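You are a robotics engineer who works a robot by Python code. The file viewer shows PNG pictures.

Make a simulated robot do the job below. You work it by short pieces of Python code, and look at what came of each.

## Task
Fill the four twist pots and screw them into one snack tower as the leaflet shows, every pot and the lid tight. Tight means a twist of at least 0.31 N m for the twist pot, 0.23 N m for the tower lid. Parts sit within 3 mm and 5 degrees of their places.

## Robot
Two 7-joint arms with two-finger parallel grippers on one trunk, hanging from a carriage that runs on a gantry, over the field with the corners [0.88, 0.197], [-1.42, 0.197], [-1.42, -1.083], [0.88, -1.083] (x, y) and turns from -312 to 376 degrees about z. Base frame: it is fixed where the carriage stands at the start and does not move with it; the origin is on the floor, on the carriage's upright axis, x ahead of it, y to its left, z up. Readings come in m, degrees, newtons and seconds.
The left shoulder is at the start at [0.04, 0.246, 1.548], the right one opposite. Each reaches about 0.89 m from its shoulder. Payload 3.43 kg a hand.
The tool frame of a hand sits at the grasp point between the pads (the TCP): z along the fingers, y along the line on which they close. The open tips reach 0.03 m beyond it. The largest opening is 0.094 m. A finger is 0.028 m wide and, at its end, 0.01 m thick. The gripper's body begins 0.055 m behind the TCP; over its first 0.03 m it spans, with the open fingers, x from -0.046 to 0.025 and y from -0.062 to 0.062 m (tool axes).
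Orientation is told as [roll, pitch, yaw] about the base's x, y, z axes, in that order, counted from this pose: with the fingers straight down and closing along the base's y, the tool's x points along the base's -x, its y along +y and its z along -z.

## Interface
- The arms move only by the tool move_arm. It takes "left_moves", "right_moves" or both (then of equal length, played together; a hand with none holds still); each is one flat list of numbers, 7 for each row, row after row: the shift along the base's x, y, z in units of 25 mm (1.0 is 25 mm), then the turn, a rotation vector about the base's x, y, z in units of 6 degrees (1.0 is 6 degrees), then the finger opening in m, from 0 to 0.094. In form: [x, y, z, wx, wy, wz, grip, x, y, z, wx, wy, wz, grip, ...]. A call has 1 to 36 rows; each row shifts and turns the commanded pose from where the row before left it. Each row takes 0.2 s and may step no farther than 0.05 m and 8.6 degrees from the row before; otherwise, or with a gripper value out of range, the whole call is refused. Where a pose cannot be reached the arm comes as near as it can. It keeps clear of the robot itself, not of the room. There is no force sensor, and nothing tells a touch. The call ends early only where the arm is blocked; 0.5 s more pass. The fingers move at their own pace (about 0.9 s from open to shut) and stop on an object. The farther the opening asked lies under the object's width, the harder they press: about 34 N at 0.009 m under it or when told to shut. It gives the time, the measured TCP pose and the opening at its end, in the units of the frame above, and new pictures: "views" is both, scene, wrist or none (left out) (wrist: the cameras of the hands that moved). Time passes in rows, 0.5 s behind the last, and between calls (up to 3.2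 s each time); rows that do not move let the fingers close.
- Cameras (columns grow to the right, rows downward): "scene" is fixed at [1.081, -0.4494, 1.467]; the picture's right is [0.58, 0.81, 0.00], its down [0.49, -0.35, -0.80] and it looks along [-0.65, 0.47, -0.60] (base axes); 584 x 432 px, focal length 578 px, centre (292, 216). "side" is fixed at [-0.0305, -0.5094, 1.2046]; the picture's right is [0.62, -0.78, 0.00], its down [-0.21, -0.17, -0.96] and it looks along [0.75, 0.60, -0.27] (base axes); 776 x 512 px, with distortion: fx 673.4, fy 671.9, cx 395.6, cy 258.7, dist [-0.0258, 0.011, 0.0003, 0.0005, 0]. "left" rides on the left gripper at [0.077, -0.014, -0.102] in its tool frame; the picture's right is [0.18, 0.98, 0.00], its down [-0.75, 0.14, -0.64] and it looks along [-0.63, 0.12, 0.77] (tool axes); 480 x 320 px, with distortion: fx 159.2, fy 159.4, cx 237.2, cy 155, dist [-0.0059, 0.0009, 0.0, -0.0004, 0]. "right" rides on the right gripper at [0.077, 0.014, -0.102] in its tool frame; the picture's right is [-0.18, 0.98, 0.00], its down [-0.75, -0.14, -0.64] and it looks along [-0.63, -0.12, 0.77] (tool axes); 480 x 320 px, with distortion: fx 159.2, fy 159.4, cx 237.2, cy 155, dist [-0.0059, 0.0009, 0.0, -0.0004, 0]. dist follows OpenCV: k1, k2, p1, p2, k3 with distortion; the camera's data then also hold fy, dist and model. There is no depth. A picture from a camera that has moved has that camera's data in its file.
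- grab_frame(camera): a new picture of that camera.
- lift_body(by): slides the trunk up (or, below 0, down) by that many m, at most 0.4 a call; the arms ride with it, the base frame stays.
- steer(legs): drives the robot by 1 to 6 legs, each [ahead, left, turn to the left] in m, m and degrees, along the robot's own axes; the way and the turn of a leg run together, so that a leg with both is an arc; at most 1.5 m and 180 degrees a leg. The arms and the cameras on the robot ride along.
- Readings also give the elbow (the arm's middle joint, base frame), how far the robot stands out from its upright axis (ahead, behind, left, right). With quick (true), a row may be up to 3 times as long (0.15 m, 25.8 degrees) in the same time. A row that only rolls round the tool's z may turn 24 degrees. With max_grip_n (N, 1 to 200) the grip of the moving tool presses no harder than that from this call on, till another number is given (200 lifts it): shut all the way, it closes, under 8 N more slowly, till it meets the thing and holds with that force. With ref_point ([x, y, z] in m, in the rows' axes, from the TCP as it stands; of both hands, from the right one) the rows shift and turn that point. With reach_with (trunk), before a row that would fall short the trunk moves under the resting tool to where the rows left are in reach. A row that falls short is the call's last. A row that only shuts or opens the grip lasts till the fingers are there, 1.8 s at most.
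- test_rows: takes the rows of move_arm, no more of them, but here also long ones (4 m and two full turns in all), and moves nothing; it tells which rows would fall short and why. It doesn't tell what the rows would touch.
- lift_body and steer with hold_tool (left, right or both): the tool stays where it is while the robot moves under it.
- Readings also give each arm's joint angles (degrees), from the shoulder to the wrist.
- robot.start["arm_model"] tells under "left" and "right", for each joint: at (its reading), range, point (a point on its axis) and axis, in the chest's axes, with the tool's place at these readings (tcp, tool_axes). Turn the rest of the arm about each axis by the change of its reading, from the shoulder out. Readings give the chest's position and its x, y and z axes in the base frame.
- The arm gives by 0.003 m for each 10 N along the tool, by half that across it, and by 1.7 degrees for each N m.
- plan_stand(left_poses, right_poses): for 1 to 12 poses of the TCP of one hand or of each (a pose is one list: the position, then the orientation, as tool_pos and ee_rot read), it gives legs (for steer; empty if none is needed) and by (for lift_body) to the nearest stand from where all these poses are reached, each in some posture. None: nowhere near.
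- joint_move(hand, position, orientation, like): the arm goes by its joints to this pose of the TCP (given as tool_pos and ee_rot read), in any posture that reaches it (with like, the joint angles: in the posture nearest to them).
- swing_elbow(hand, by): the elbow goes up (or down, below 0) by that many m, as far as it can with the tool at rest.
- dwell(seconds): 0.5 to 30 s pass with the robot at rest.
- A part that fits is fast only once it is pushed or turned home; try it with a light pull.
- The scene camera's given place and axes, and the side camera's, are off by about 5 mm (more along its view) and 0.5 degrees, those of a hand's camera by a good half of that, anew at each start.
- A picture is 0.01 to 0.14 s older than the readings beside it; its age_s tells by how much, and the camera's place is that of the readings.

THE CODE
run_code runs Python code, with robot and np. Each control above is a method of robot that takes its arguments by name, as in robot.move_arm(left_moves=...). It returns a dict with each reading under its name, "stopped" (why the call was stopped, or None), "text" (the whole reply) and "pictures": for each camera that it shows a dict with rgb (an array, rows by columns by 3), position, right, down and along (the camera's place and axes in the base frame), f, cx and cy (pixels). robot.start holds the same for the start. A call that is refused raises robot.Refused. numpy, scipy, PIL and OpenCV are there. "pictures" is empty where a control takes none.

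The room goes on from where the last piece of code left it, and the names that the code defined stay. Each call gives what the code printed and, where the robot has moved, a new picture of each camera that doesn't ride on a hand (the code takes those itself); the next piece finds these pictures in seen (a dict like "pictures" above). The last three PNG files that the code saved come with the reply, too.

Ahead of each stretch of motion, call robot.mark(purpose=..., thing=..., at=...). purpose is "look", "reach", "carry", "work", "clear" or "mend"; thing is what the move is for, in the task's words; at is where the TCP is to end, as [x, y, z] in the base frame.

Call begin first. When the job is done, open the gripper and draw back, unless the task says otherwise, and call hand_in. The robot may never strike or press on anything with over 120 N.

Request:
begin()

```text
The code runs in /workdir/runs/start0.
time: 0.0
left_tool_pos: [0.5933, 0.2623, 1.1618]
left_ee_rot: [0.1, 0.0, 0.0]
left_opening: 0.0939
left_joint angles: [35.4, -5.1, 19.6, 71.1, -48.7, -110.4, 33.4]
left_elbow: [0.2602, 0.2296, 1.2888]
right_tool_pos: [0.6001, -0.1535, 1.1924]
right_ee_rot: [0.0, 0.0, 0.1]
right_opening: 0.0941
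right_joint angles: [34.7, -8.8, 1.0, 74.6, -22.4, -110.9, 25.2]
right_elbow: [0.2544, -0.1948, 1.2896]
trunk travel left (down, up): [-0.781, 0.0]
robot x, y, heading: [-0.0004, 0.0006, -0.3]
stands out: [0.651, 0.094, 0.361, 0.312]
chest position: [0.0002, 0.0008, 1.5484]
chest axes: [[1.0, 0.0, 0.0], [0.0, 1.0, 0.0], [0.0, 0.0, 1.0]]
at 0 s; pictures: scene, side
```

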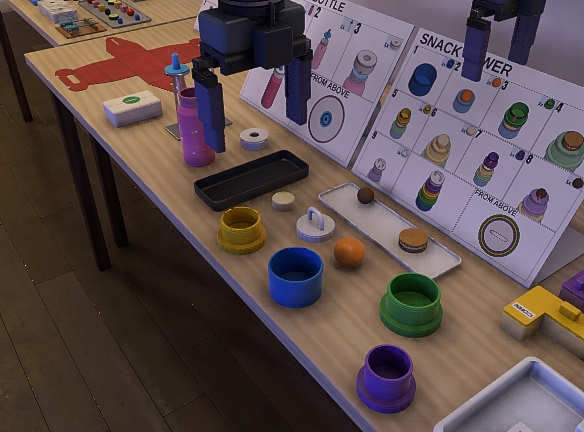

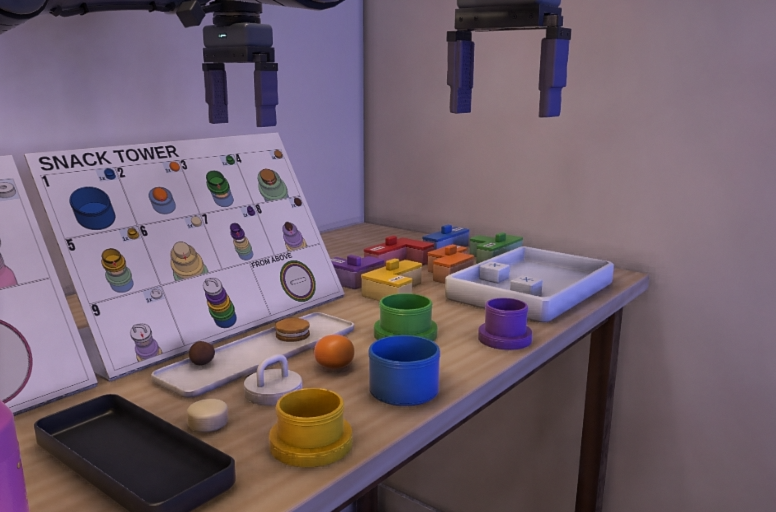

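```python
from PIL import Image
import cv2, json
print(robot.start.keys())
print(robot.start['text'])
print(robot.start['arm_model'])
P={}
for c in ['scene','side','left','right']:
    r=robot.grab_frame(camera=c)
    P[c]=r['pictures'][c]
    print(c,{k:v for k,v in P[c].items() if k!='rgb'})
def save(img,name,s=1,box=None):
    im=Image.fromarray(img)
    if box: im=im.crop(box)
    im=im.resize((int(im.width*s),int(im.height*s)),Image.LANCZOS)
    im.save(name)
save(P['side']['rgb'],'a.png',4,(20,120,360,390))
save(P['left']['rgb'],'l.png',3)
save(P['right']['rgb'],'r.png',3)
```

```text
dict_keys(['stopped', 'text', 'time', 'left_tool_pos', 'left_ee_rot', 'left_opening', 'left_joint angles', 'left_elbow', 'right_tool_pos', 'right_ee_rot', 'right_opening', 'right_joint angles', 'right_elbow', 'trunk travel left (down, up)', 'robot x, y, heading', 'stands out', 'chest position', 'chest axes', 'pictures', 'arm_model'])
time: 0.0
left_tool_pos: [0.5933, 0.2623, 1.1618]
left_ee_rot: [0.1, 0.0, 0.0]
left_opening: 0.0939
left_joint angles: [35.4, -5.1, 19.6, 71.1, -48.7, -110.4, 33.4]
left_elbow: [0.2602, 0.2296, 1.2888]
right_tool_pos: [0.6001, -0.1535, 1.1924]
right_ee_rot: [0.0, 0.0, 0.1]
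right_opening: 0.0941
right_joint angles: [34.7, -8.8, 1.0, 74.6, -22.4, -110.9, 25.2]
right_elbow: [0.2544, -0.1948, 1.2896]
trunk travel left (down, up): [-0.781, 0.0]
robot x, y, heading: [-0.0004, 0.0006, -0.3]
stands out: [0.651, 0.094, 0.361, 0.312]
chest position: [0.0002, 0.0008, 1.5484]
chest axes: [[1.0, 0.0, 0.0], [0.0, 1.0, 0.0], [0.0, 0.0, 1.0]]
{'left': {'at': [35.38, -5.09, 19.58, 71.09, -48.73, -110.41, 33.41], 'range': [[-66.0, 170.0], [-23.0, 147.0], [-147.0, 147.0], [2.0, 144.0], [-84.0, 84.0], [-115.0, 115.0], [-172.0, 172.0]], 'point': [[0.04, 0.1732, 0.0], [0.04, 0.2462, 0.0], [0.0986, 0.2372, -0.0825], [0.26, 0.2266, -0.2588], [0.5323, 0.3018, -0.223], [0.5934, 0.2615, -0.1957], [0.5934, 0.2615, -0.2507]], 'axis': [[0.0, -1.0, 0.0], [0.8153, 0.0, 0.5791], [-0.5768, 0.0887, 0.8121], [0.2249, -0.9385, 0.2622], [-0.2912, 0.192, 0.9372], [-0.5506, -0.8348, 0.0], [0.0, 0.0, 1.0]], 'slides': [False, False, False, False, False, False, False], 'tcp': [0.5934, 0.2615, -0.3857], 'tool_axes': [[-1.0, 0.0, 0.0], [0.0, 1.0, 0.0], [0.0, 0.0, -1.0]]}, 'right': {'at': [34.67, -8.76, 1.05, 74.56, -22.37, -110.88, 25.18], 'range': [[-66.0, 170.0], [-23.0, 147.0], [-147.0, 147.0], [2.0, 144.0], [-84.0, 84.0], [-115.0, 115.0], [-172.0, 172.0]], 'point': [[0.04, -0.1732, 0.0], [0.04, -0.2462, 0.0], [0.0971, -0.2307, -0.0826], [0.2562, -0.1951, -0.2577], [0.5335, -0.1838, -0.1936], [0.5996, -0.1528, -0.1657], [0.5996, -0.1528, -0.2207]], 'axis': [[0.0, -1.0, 0.0], [-0.8225, 0.0, -0.5688], [0.5622, 0.1523, -0.8129], [0.0716, -0.9882, -0.1357], [0.3226, 0.1517, -0.9343], [0.4254, -0.905, 0.0], [0.0001, 0.0, -1.0]], 'slides': [False, False, False, False, False, False, False], 'tcp': [0.5996, -0.1528, -0.3557], 'tool_axes': [[-1.0, 0.0001, -0.0001], [0.0001, 1.0, 0.0], [0.0001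, 0.0, -1.0]]}}
scene {'position': array([ 1.081 , -0.4494,  1.467 ]), 'right': array([0.5821, 0.8131, 0.    ]), 'down': array([ 0.4887, -0.3498, -0.7993]), 'along': array([-0.6499,  0.4653, -0.601 ]), 'f': 577.6, 'cx': 292.0, 'cy': 216.0, 'age_s': 0.023}
side {'position': array([-0.0305, -0.5094,  1.2046]), 'right': array([ 0.6246, -0.781 ,  0.    ]), 'down': array([-0.2079, -0.1662, -0.9639]), 'along': array([ 0.7528,  0.602 , -0.2662]), 'f': 673.4, 'cx': 395.6, 'cy': 258.7, 'fy': 671.9, 'dist': array([-0.0258,  0.011 ,  0.0003,  0.0005,  0.    ]), 'model': 'radial', 'age_s': 0.049}
left {'position': array([0.5154, 0.2475, 1.2636]), 'right': array([-1.834e-01,  9.830e-01,  2.000e-04]), 'down': array([0.7527, 0.1404, 0.6432]), 'along': array([ 0.6322,  0.1182, -0.7657]), 'f': 159.2, 'cx': 237.2, 'cy': 155.0, 'fy': 159.4, 'dist': array([-0.0059,  0.0009,  0.    , -0.0004,  0.    ]), 'model': 'radial', 'age_s': 0.024}
right {'position': array([ 0.5221, -0.1379,  1.2938]), 'right': array([ 0.1826,  0.9832, -0.0015]), 'down': array([ 0.754 , -0.1391,  0.6419]), 'along': array([ 0.6309, -0.1184, -0.7668]), 'f': 159.2, 'cx': 237.2, 'cy': 155.0, 'fy': 159.4, 'dist': array([-0.0059,  0.0009,  0.    , -0.0004,  0.    ]), 'model': 'radial', 'age_s': 0.045}
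at 0 s; pictures: a.png, l.png, r.png
```

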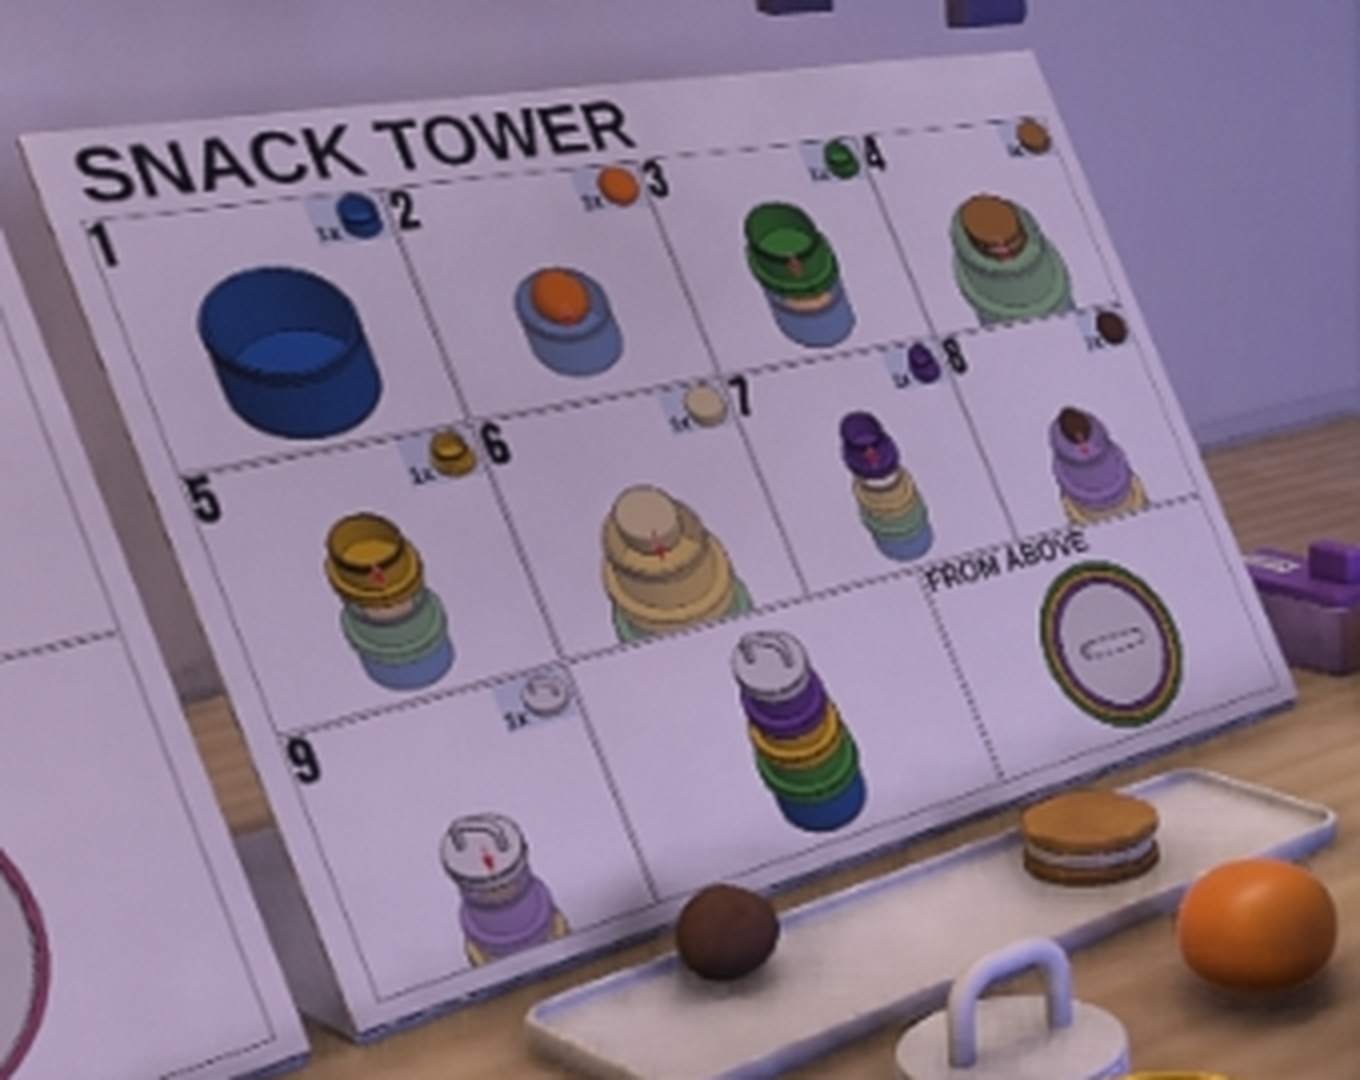

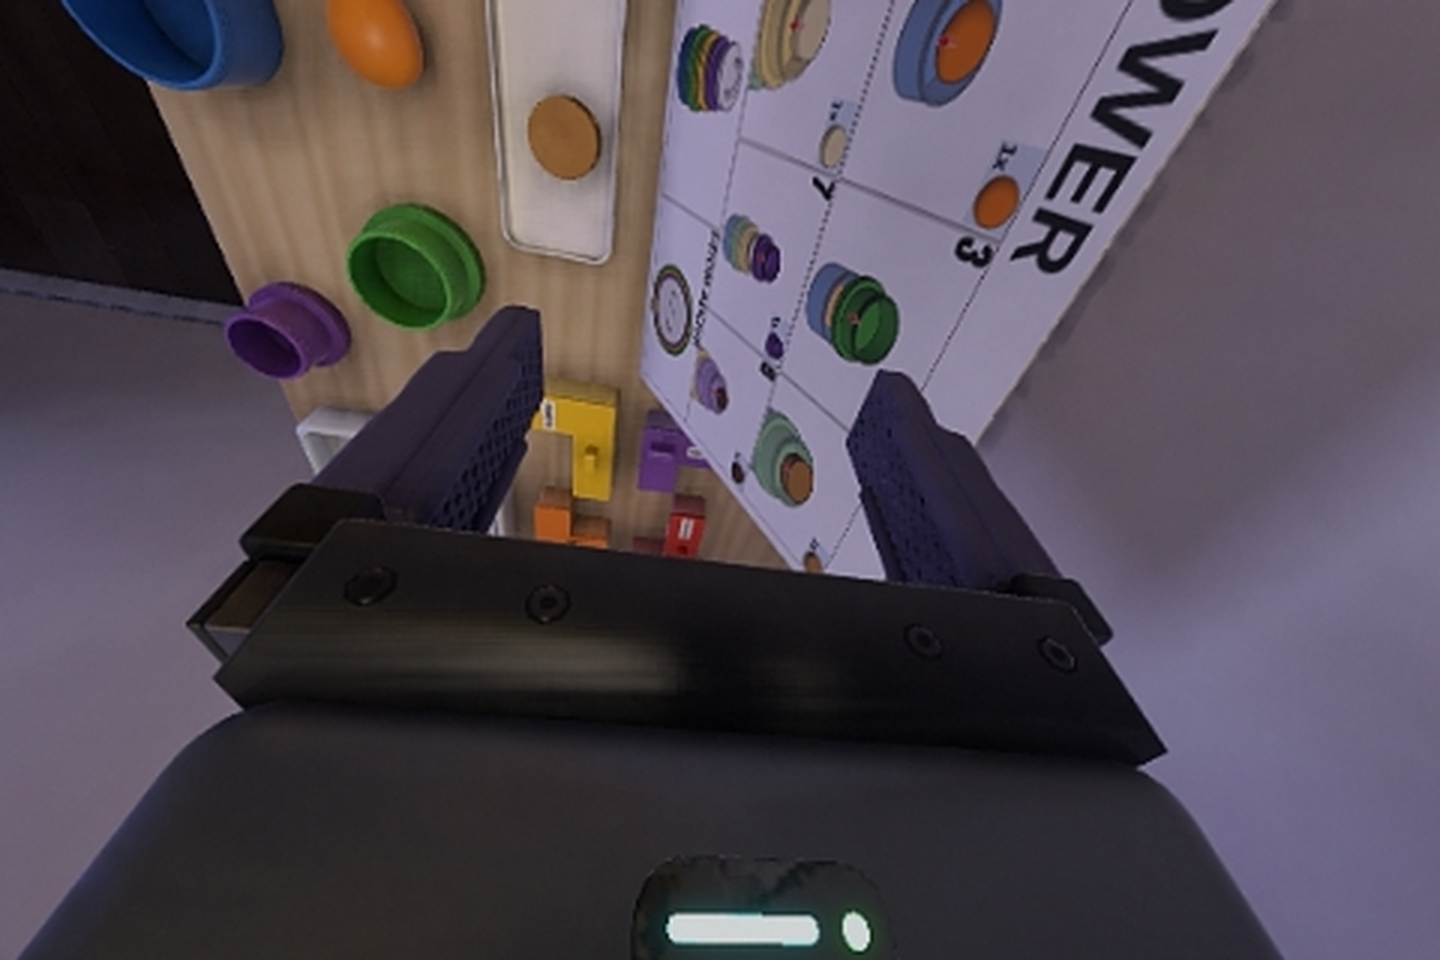

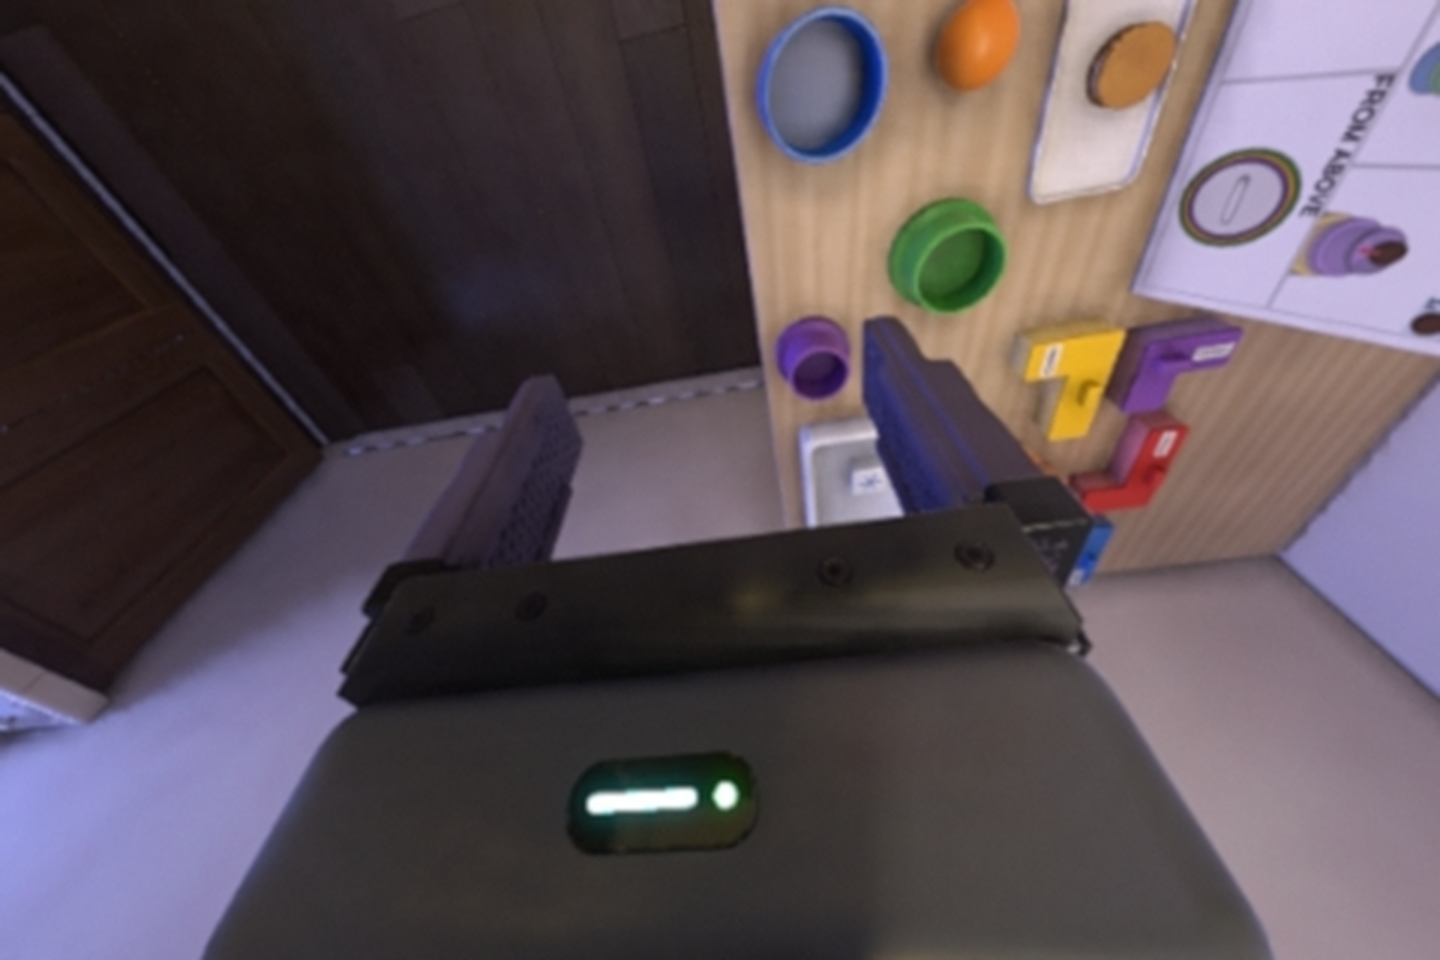

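```python
save(P['side']['rgb'],'a.png',4,(150,270,550,490))
save(P['scene']['rgb'],'b.png',5,(200,170,470,425))
save(P['scene']['rgb'],'c.png',6,(350,20,584,290))
```

```text
at 0 s; pictures: a.png, b.png, c.png
```

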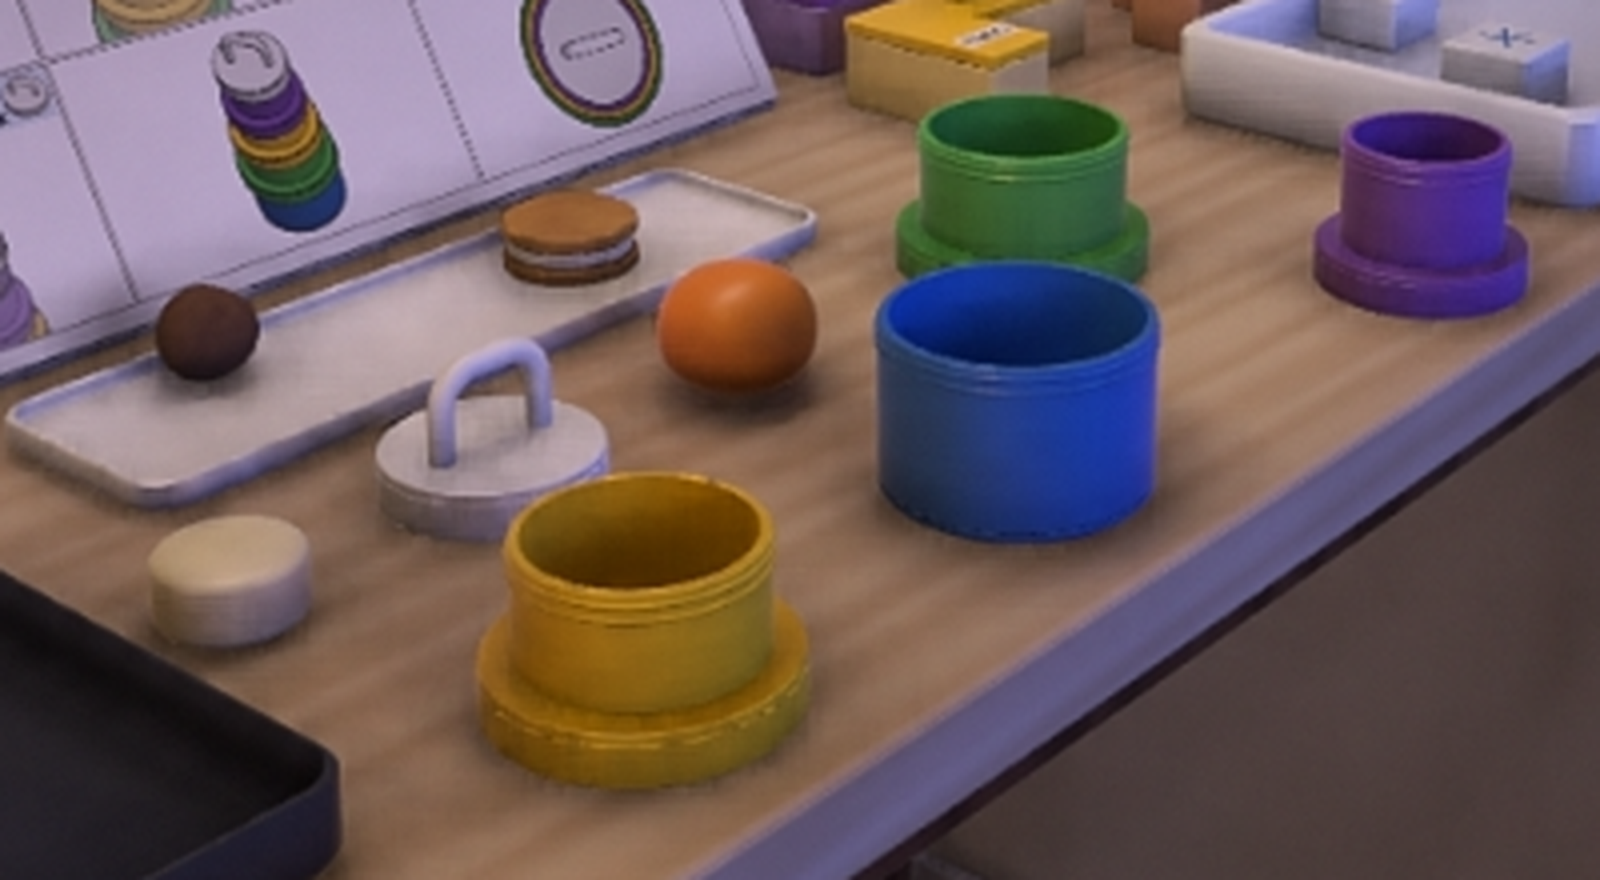

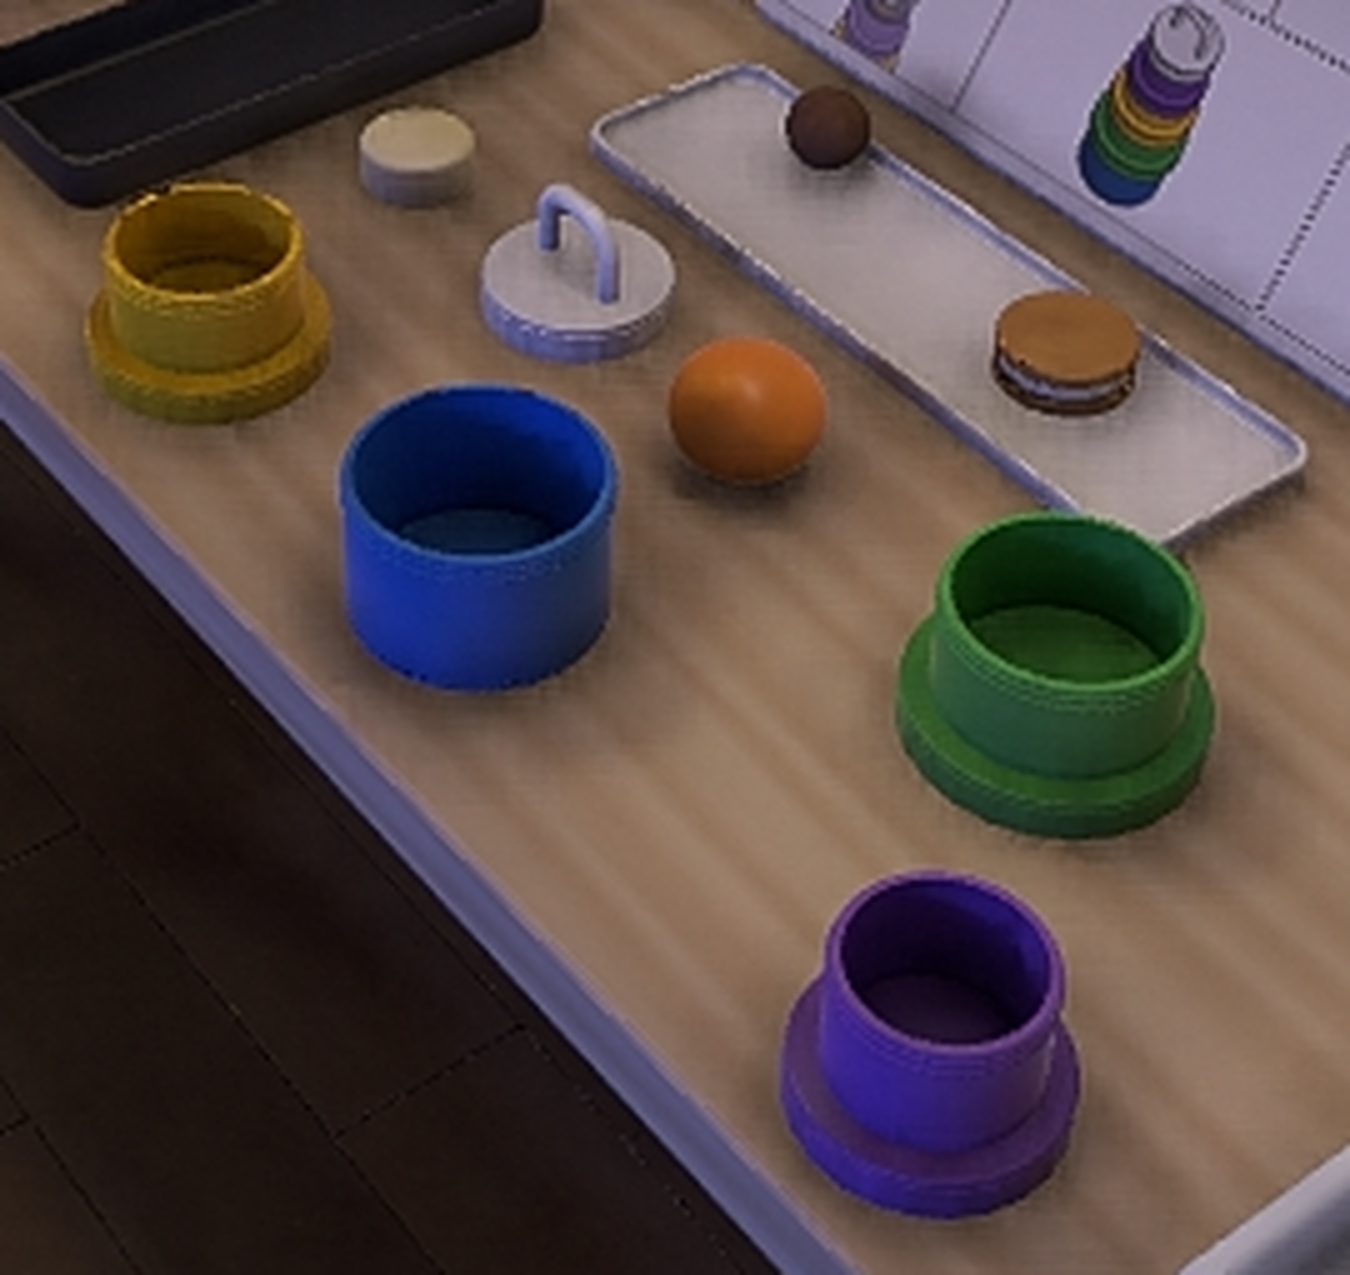

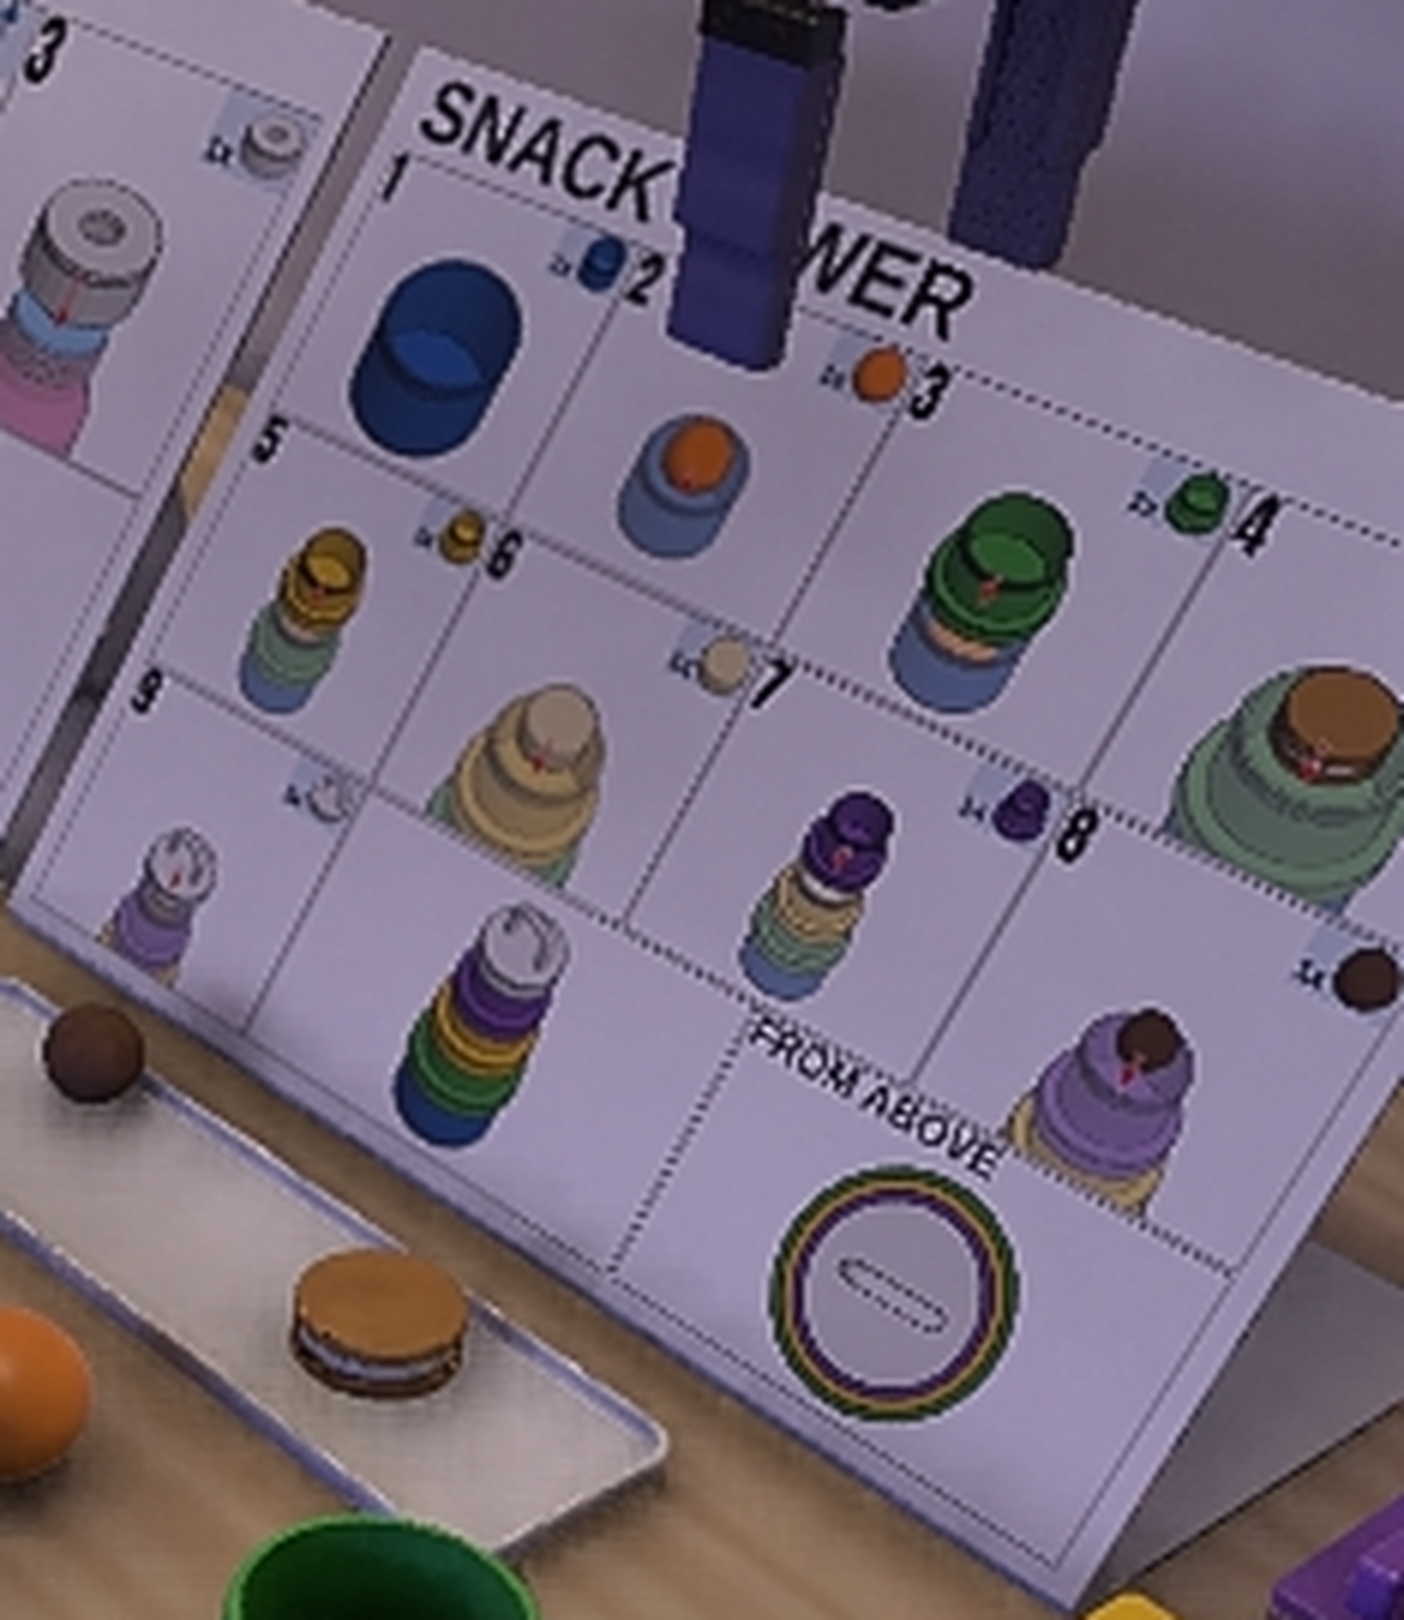

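```python
from scipy.spatial.transform import Rotation as Rot
from scipy.optimize import least_squares
def Kof(c):
    return np.array([[c['f'],0,c['cx']],[0,c.get('fy',c['f']),c['cy']],[0,0,1.]]), np.array(c.get('dist',np.zeros(5)),float)
def Rof(c):
    R=np.array([c['right'],c['down'],c['along']],float)
    U,S,V=np.linalg.svd(R); return U@V
def proj(c,X):
    X=np.atleast_2d(X); K,d=Kof(c)
    Y=(X-c['position'])@Rof(c).T
    x=Y[:,0]/Y[:,2];y=Y[:,1]/Y[:,2];r2=x*x+y*y
    k=1+d[0]*r2+d[1]*r2**2+d[4]*r2**3
    xd=x*k+2*d[2]*x*y+d[3]*(r2+2*x*x); yd=y*k+d[2]*(r2+2*y*y)+2*d[3]*x*y
    return np.c_[K[0,0]*xd+K[0,2],K[1,1]*yd+K[1,2]]
def ray(c,uv):
    K,d=Kof(c)
    p=cv2.undistortPoints(np.array(uv,float).reshape(-1,1,2),K,d).reshape(-1,2)
    v=np.c_[p,np.ones(len(p))]@Rof(c)
    return v/np.linalg.norm(v,axis=1)[:,None]
def onz(c,uv,z):
    v=ray(c,uv); t=(z-c['position'][2])/v[:,2]
    return c['position']+v*t[:,None]
def tri(obs):
    A=np.zeros((3,3));b=np.zeros(3)
    for c,uv in obs:
        v=ray(c,uv)[0];M=np.eye(3)-np.outer(v,v);A+=M;b+=M@c['position']
    X=np.linalg.solve(A,b)
    return X,[np.round(proj(c,X)[0]-uv,1) for c,uv in obs]
sc=lambda u,v:np.array([200+u/5,170+v/5]); sd=lambda u,v:np.array([150+u/4,270+v/4]); h3=lambda u,v:np.array([u/3,v/3])
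O={'blue':[sc(479,474),sd(1018,318),None,h3(822,84)],
'green':[sc(1070,602),sd(1023,128),h3(404,275),h3(955,267)],
'purple':[sc(945,962),sd(1425,139),h3(265,344),h3(820,371)],
'yellow':[sc(203,243),sd(639,535),None,None],
'orange':[sc(747,411),sd(737,326),None,h3(977,40)],
'choc':[sc(828,127),sd(207,332),None,None],
'bisc':[sc(1067,335),sd(570,220),h3(563,138),h3(1136,64)],
'cream':[sc(417,140),sd(229,547),None,None],
'lid':[sc(578,275),sd(492,447),None,None]}
cams=[P[k] for k in ['scene','side','left','right']]
for k,o in O.items():
    print(k,*tri([(c,u) for c,u in zip(cams[:2],o[:2])]))
    print('   all',*tri([(c,u) for c,u in zip(cams,o) if u is not None]))
```

```text
blue [ 0.55223434 -0.06102663  0.8867374 ] [array([ 1.5, -2.8]), array([2.8, 2.9])]
   all [ 0.5483645  -0.06385096  0.88685928] [array([-1.5, -3.5]), array([2.7, 4.5]), array([1.9, 2. ])]
green [0.69353547 0.04688976 0.88417239] [array([ 1.4, -3.1]), array([2.2, 2.5])]
   all [0.68711505 0.04021189 0.88542847] [array([-5. , -4.3]), array([3.2, 3.9]), array([2.5, 2.4]), array([1.3, 0.8])]
purple [ 0.76937834 -0.07366062  0.88640572] [array([ 1.7, -3. ]), array([2.3, 2.1])]
   all [ 0.76278675 -0.07933807  0.8902955 ] [array([-4.9, -6.3]), array([3.6, 1.5]), array([4.7, 1.1]), array([-0.4,  1.3])]
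yellow [ 0.3956759  -0.06275709  0.87958198] [array([ 1.5, -3. ]), array([3.7, 4.2])]
   all [ 0.3956759  -0.06275709  0.87958198] [array([ 1.5, -3. ]), array([3.7, 4.2])]
orange [0.54851503 0.05025041 0.85474037] [array([ 1.4, -3. ]), array([2.7, 3.2])]
   all [0.54523228 0.04772655 0.85456366] [array([-1.1, -3.4]), array([2.4, 4.6]), array([1.5, 2. ])]
choc [0.43944053 0.18125312 0.85348929] [array([ 1. , -2.8]), array([2.6, 3.5])]
   all [0.43944053 0.18125312 0.85348929] [array([ 1. , -2.8]), array([2.6, 3.5])]
bisc [0.58092764 0.16382028 0.85423572] [array([ 1.1, -2.8]), array([2.1, 2.8])]
   all [0.57670097 0.15681197 0.85690309] [array([-3.5, -3.8]), array([3.3, 3. ]), array([2.5, 2.1]), array([0.3, 1.1])]
cream [0.35529891 0.05355426 0.85299653] [array([ 1.3, -3.4]), array([3.9, 4.9])]
   all [0.35529891 0.05355426 0.85299653] [array([ 1.3, -3.4]), array([3.9, 4.9])]
lid [0.45002131 0.05636782 0.84683941] [array([ 1.3, -3.1]), array([3.2, 3.9])]
   all [0.45002131 0.05636782 0.84683941] [array([ 1.3, -3.1]), array([3.2, 3.9])]
at 0 s; pictures: none, as the robot has not moved
```

```python
from PIL import ImageDraw
def toolR(rpy): return Rot.from_euler('xyz',rpy,degrees=True).as_matrix()@np.diag([-1.,1,-1])
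def view(c,box,s,curves=[],pts=[],gain=1.0,gamma=1.0):
    img=(np.clip((c['rgb']/255.*gain),0,1)**gamma*255).astype(np.uint8)
    im=Image.fromarray(img).crop(box); im=im.resize((int(im.width*s),int(im.height*s)),Image.BICUBIC)
    d=ImageDraw.Draw(im); o=np.array(box[:2])
    for cv in curves:
        q=(proj(c,cv)-o)*s; d.line([tuple(p) for p in q],fill=(0,255,0),width=1)
    for p in pts:
        q=(np.array(p)-o)*s; d.ellipse([q[0]-1.5,q[1]-1.5,q[0]+1.5,q[1]+1.5],fill=(255,0,0))
    return im
def fingerbox(p,R,op,w=0.014,t=0.01):
    cs=[]
    for sg in (-1,1):
        for z in (0.03,0.0,-0.055):
            q=np.array([[-w,sg*op/2,z],[w,sg*op/2,z],[w,sg*(op/2+t),z],[-w,sg*(op/2+t),z],[-w,sg*op/2,z]])
            cs.append(p+q@R.T)
    return cs
S=robot.start
cs=fingerbox(np.array(S['left_tool_pos']),toolR(S['left_ee_rot']),.094)+fingerbox(np.array(S['right_tool_pos']),toolR(S['right_ee_rot']),.094)
view(P['side'],(430,0,590,130),9,cs,gamma=.6).save('a.png')
view(P['side'],(180,0,320,140),9,cs,gamma=.6).save('b.png')
view(P['scene'],(180,0,330,165),8,cs,gamma=.6).save('c.png')
```

```text
at 0 s; pictures: a.png, b.png, c.png
```

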